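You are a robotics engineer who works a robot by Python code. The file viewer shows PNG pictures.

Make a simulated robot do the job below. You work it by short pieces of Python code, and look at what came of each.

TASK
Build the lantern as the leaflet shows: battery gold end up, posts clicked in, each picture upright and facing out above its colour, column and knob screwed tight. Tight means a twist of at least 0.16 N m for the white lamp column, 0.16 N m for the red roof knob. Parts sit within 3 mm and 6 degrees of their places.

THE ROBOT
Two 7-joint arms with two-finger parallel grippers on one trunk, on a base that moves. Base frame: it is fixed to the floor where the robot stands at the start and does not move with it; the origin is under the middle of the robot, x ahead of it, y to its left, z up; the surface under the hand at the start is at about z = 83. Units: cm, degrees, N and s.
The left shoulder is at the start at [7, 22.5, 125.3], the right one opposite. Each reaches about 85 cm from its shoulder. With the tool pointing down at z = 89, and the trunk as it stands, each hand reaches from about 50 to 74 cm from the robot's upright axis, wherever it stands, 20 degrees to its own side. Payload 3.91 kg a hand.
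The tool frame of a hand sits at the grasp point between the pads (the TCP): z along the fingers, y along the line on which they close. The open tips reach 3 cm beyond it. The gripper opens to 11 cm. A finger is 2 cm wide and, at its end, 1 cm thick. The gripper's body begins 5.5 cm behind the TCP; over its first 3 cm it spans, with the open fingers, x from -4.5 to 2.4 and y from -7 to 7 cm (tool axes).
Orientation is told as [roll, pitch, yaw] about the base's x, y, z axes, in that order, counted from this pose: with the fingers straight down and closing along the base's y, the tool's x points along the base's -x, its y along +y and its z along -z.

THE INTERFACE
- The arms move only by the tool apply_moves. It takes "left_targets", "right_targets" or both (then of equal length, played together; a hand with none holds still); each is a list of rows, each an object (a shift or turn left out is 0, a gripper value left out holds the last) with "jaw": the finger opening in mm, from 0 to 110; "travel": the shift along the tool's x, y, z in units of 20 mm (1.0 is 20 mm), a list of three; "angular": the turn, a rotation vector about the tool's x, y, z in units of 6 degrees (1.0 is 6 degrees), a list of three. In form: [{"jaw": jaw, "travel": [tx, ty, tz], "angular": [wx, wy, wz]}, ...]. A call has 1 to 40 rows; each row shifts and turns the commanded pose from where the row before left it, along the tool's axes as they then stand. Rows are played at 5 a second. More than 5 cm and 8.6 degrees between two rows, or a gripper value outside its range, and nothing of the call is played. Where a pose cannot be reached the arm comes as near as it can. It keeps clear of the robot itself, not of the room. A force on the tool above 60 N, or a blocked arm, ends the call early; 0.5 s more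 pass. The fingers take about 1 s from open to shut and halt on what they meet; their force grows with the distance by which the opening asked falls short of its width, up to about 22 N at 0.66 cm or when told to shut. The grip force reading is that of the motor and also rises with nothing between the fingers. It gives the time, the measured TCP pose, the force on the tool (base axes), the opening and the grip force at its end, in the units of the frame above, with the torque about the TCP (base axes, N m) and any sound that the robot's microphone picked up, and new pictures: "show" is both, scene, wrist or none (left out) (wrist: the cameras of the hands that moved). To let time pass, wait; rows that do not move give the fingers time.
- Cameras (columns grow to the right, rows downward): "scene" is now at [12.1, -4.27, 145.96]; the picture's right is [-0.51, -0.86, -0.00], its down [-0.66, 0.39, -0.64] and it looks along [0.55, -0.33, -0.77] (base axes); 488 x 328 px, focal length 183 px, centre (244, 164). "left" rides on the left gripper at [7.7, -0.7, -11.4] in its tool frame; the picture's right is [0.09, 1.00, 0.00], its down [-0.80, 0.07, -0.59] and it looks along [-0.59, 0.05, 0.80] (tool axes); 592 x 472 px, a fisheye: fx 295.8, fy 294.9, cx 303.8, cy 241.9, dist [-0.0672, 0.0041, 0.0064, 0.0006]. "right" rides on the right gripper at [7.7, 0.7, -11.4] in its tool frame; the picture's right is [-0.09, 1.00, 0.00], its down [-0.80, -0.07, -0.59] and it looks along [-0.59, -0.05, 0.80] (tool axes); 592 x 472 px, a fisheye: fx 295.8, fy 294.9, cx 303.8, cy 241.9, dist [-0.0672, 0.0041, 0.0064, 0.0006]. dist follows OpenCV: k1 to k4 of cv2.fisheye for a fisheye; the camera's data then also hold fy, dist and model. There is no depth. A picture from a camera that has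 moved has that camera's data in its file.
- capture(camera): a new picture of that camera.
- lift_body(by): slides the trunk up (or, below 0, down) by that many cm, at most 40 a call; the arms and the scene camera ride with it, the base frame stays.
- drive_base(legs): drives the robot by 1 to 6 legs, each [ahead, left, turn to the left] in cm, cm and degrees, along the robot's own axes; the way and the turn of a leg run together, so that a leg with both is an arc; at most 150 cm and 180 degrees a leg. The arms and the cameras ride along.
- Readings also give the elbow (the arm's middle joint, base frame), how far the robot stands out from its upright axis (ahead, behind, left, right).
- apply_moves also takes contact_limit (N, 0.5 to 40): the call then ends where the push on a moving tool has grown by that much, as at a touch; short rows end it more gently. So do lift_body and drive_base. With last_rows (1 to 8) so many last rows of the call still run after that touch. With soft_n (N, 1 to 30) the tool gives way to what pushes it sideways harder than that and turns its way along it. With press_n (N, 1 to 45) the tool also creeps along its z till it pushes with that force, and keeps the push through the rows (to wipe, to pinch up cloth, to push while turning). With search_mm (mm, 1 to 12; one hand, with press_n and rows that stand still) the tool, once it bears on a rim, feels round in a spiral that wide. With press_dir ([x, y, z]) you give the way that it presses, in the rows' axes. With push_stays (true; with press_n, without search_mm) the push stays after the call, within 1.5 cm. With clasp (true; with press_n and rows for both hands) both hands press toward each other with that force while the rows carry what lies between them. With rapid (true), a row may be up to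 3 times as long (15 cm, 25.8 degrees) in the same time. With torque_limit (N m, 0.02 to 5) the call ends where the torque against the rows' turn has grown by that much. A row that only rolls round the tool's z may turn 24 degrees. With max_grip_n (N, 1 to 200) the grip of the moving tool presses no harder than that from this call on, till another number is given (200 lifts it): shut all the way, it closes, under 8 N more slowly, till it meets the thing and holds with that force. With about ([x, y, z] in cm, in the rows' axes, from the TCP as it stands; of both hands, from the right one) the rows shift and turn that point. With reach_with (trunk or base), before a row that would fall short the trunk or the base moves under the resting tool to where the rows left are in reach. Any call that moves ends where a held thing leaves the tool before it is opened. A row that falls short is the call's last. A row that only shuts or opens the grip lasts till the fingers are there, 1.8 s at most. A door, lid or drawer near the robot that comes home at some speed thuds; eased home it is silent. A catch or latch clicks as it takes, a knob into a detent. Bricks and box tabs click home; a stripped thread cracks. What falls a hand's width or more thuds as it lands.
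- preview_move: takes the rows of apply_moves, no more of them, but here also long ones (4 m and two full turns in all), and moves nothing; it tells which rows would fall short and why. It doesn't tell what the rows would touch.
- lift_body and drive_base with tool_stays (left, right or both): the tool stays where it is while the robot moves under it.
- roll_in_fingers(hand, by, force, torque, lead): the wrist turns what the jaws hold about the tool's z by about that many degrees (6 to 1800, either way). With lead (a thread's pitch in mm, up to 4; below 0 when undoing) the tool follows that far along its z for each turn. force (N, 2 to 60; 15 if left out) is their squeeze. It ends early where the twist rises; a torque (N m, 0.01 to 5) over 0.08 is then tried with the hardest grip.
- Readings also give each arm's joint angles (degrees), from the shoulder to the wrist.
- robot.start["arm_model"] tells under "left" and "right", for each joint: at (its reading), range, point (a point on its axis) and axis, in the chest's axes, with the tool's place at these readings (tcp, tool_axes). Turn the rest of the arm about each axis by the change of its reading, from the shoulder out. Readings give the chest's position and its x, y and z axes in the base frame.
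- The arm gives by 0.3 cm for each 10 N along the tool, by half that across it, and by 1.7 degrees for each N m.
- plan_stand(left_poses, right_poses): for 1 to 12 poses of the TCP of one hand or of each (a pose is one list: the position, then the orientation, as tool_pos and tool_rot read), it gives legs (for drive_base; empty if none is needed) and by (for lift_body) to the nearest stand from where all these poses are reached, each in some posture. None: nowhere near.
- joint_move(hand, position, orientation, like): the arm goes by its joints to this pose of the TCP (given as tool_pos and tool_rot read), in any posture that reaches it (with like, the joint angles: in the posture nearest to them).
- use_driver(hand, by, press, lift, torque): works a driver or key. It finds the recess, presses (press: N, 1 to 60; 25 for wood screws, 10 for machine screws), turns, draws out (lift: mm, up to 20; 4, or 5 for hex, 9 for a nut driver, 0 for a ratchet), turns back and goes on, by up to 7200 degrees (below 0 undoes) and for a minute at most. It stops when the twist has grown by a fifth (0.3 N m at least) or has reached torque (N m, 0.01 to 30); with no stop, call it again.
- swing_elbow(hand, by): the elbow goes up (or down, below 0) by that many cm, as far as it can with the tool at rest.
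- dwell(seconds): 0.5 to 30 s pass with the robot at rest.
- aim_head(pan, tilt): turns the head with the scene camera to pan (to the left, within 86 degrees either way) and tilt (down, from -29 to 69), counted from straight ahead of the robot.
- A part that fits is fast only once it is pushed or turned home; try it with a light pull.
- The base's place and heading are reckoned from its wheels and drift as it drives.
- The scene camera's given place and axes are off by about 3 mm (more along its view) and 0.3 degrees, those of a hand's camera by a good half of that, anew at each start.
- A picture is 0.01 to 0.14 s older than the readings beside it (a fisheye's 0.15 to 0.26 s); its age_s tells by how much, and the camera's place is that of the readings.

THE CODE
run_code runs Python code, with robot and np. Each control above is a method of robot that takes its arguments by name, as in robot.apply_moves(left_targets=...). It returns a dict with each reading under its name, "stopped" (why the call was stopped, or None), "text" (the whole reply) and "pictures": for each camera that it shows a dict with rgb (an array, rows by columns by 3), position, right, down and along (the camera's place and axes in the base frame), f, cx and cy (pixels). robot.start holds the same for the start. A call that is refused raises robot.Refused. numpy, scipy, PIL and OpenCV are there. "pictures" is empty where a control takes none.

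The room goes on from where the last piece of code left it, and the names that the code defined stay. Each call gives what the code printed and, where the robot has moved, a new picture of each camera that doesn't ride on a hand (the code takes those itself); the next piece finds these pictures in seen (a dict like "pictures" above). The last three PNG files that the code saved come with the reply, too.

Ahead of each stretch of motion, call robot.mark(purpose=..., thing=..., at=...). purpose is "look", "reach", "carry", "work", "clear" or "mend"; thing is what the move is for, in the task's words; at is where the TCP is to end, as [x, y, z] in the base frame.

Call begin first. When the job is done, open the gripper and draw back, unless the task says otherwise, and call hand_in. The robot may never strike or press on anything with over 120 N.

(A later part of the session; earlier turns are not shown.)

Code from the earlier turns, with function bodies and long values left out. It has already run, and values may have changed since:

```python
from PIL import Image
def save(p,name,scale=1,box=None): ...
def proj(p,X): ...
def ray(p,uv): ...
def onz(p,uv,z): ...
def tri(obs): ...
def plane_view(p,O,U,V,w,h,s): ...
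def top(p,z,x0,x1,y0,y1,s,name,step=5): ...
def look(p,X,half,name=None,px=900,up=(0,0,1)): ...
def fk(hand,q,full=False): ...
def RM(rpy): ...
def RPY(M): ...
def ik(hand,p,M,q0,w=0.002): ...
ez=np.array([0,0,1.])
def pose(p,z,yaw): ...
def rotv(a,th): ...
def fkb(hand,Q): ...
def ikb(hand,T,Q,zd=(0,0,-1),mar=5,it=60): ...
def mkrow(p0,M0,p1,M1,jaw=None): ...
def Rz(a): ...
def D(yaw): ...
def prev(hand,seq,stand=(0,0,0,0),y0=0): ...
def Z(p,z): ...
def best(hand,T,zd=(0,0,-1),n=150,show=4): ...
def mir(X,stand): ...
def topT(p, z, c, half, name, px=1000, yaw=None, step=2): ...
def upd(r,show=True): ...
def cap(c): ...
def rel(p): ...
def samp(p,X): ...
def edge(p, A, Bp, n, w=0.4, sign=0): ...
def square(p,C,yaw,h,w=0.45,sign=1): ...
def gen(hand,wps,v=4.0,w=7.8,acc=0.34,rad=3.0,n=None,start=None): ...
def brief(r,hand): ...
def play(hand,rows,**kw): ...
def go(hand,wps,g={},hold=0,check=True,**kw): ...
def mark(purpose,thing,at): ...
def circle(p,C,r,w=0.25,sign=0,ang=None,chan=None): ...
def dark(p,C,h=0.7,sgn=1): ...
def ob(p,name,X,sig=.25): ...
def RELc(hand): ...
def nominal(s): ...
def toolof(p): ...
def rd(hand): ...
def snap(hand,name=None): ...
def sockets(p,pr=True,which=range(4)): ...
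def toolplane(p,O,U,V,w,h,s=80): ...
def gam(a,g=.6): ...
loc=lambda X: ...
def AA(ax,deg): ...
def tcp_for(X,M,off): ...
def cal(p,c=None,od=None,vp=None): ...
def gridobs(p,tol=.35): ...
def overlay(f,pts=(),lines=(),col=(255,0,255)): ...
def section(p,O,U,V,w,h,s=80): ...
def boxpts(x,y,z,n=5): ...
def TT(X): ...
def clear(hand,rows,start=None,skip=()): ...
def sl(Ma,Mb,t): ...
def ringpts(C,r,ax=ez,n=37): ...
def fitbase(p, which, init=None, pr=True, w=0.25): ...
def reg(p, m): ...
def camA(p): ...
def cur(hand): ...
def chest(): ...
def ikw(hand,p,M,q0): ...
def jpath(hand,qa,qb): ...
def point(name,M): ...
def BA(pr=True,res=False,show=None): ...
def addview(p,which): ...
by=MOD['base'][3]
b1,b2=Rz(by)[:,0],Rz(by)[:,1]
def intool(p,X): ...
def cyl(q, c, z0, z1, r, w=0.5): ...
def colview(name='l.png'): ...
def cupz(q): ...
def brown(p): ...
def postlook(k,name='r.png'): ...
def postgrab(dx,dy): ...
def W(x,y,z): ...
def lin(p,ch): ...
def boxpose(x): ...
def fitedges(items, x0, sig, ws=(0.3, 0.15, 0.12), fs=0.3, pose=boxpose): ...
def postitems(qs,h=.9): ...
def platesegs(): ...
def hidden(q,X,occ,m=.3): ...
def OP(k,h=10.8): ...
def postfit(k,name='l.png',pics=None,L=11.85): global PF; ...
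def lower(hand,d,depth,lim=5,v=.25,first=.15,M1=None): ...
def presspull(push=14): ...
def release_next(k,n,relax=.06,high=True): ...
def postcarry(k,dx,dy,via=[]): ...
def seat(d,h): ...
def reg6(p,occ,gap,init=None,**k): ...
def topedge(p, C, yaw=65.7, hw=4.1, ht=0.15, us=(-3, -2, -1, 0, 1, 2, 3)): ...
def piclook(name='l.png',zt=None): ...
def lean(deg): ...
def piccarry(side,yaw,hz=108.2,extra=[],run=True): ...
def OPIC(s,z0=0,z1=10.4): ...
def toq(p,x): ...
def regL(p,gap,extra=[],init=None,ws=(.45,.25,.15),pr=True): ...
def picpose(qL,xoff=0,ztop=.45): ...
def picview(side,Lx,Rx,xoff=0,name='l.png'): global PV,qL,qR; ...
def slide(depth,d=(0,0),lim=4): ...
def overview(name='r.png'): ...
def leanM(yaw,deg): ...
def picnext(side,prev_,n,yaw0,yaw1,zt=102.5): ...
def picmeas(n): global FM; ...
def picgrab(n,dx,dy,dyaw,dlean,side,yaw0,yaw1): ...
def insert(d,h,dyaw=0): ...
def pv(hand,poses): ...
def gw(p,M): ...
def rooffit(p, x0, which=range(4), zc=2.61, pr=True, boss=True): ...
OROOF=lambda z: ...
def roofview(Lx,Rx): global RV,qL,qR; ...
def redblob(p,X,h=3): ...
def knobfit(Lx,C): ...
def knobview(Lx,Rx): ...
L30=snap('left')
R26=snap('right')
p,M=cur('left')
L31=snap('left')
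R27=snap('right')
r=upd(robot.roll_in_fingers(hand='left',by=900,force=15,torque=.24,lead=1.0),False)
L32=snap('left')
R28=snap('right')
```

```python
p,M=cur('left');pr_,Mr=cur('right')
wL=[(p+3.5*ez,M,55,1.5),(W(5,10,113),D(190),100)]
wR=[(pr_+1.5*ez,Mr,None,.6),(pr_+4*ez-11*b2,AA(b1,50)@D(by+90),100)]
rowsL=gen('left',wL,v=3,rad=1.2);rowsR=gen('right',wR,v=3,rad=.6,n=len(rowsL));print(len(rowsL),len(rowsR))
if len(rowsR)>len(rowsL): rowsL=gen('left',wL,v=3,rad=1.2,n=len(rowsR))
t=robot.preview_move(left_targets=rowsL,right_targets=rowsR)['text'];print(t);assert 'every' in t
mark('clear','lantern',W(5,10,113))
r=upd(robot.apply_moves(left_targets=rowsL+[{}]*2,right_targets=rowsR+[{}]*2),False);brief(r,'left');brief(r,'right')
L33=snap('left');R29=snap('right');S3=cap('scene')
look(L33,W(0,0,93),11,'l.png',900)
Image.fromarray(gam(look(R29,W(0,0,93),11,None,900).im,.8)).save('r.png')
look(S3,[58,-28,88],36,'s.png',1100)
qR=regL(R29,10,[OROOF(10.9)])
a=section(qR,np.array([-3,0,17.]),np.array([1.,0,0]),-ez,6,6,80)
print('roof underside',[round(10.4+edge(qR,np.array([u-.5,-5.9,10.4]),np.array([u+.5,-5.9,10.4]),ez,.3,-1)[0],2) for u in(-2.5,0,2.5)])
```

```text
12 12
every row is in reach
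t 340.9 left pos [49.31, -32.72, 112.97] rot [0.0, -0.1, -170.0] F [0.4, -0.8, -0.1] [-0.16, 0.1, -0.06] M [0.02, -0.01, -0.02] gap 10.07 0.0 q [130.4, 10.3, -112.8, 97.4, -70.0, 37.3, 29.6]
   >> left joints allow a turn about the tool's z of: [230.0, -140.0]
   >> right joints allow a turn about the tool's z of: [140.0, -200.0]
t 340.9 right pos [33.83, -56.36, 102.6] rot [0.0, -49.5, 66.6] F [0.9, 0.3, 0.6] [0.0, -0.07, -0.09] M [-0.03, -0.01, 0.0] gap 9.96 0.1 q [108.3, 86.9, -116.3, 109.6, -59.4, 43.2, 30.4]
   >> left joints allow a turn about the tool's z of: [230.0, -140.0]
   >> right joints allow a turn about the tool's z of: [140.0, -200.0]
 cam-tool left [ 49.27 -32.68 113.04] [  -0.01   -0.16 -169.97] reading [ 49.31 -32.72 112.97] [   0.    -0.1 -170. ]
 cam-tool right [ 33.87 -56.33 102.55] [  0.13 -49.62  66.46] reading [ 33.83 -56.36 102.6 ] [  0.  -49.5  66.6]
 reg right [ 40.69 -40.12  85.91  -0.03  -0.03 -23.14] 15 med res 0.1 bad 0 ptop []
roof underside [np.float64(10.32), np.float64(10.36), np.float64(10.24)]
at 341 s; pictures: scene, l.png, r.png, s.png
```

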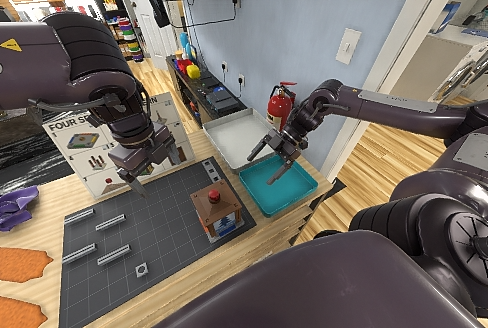

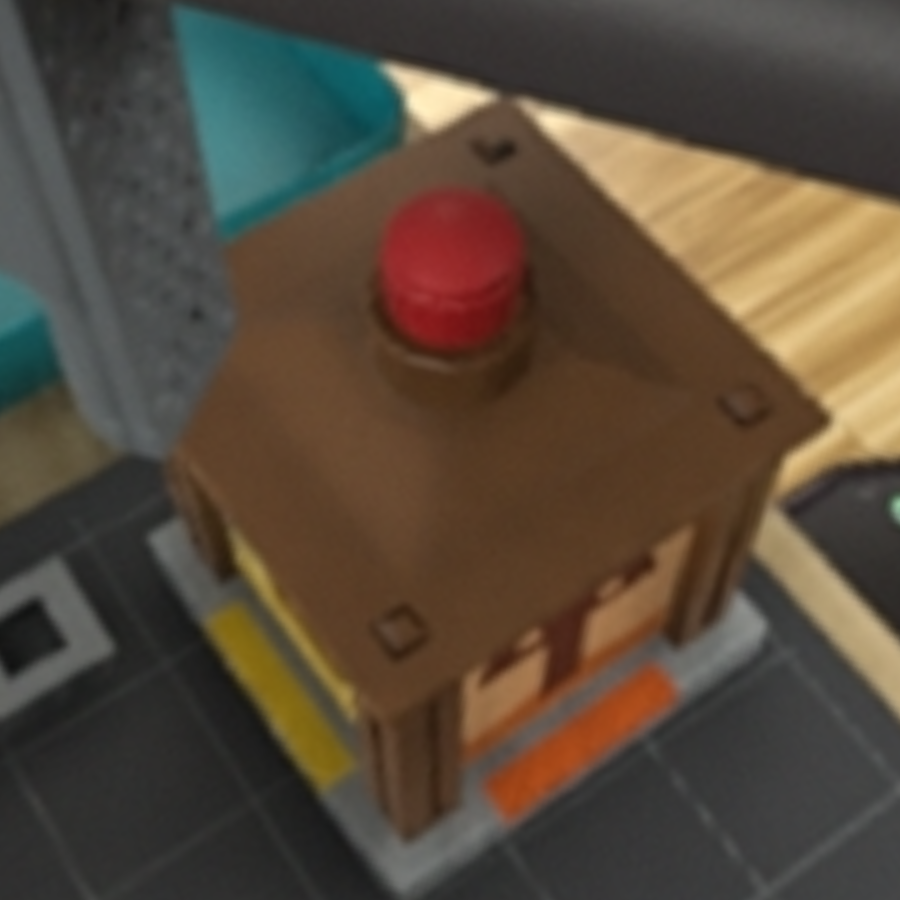

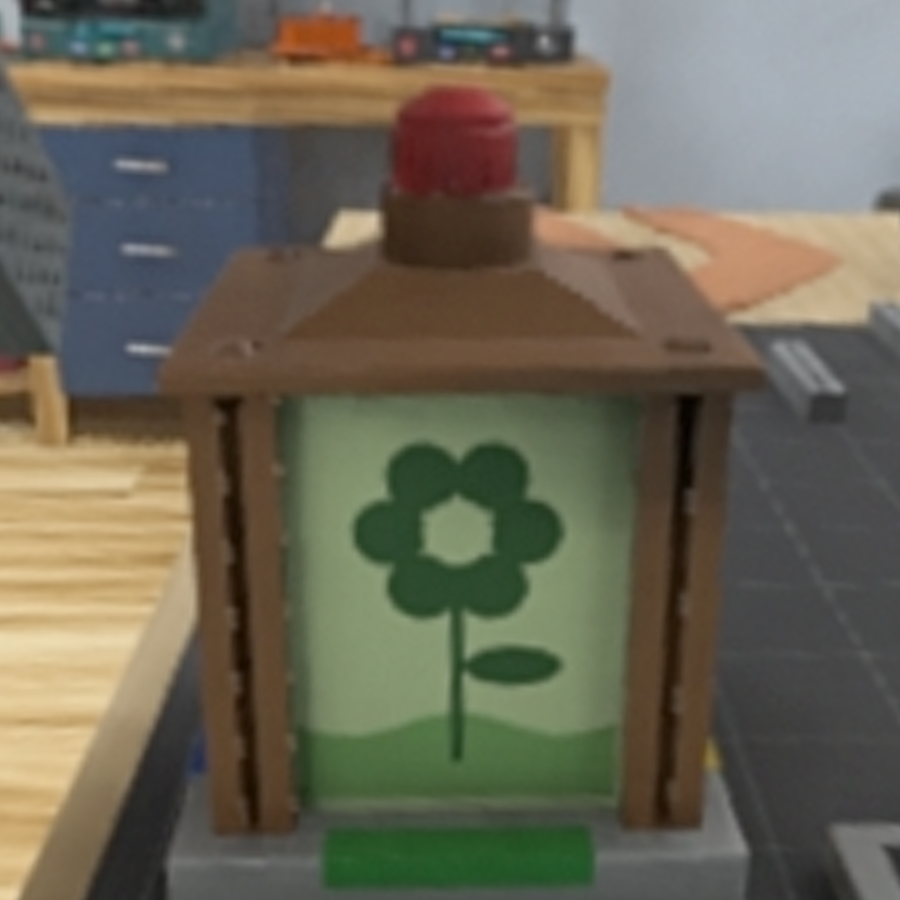

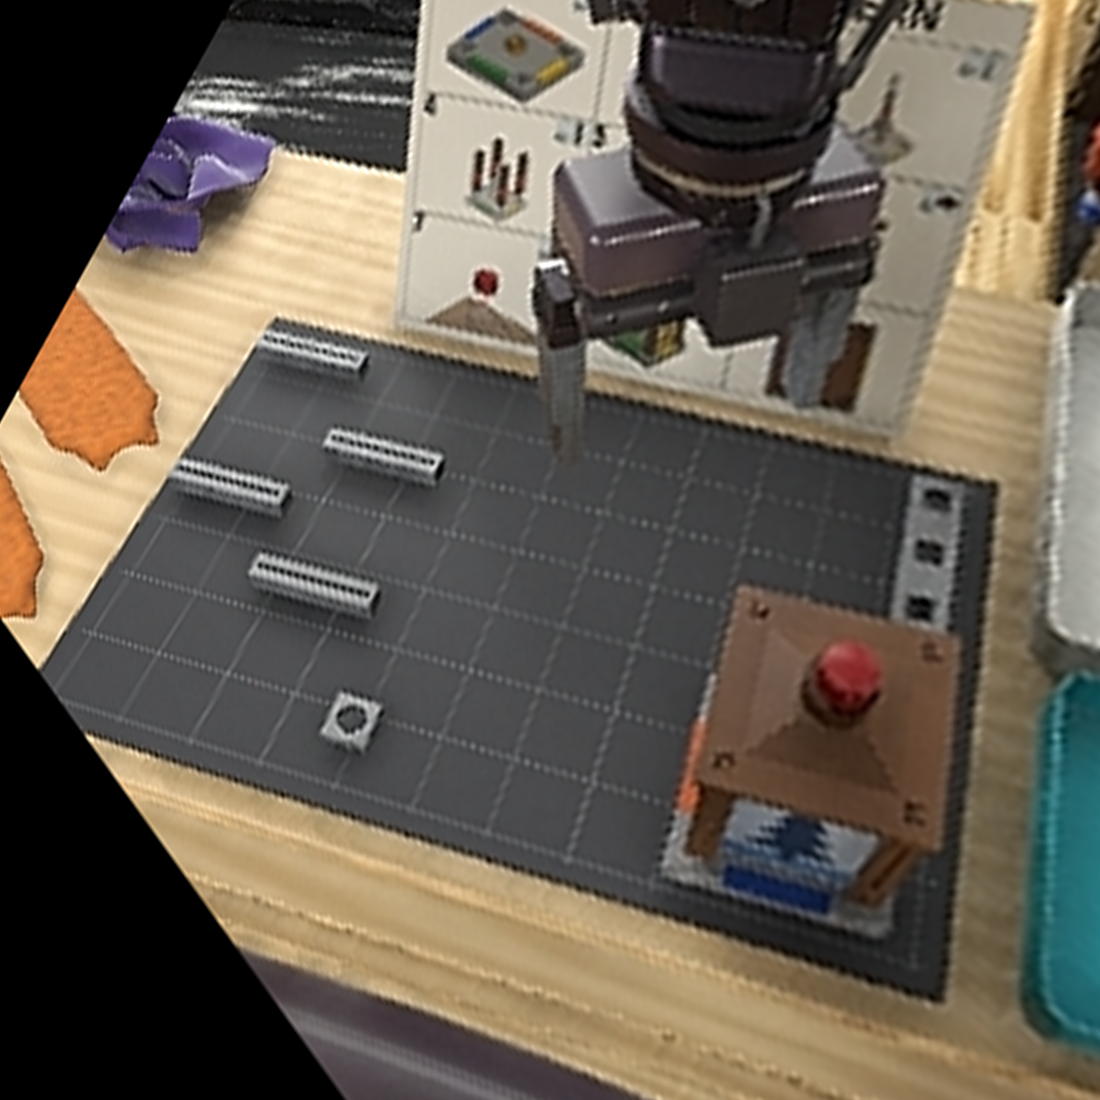

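Request:
hand_in()

```text
Handed in.
```

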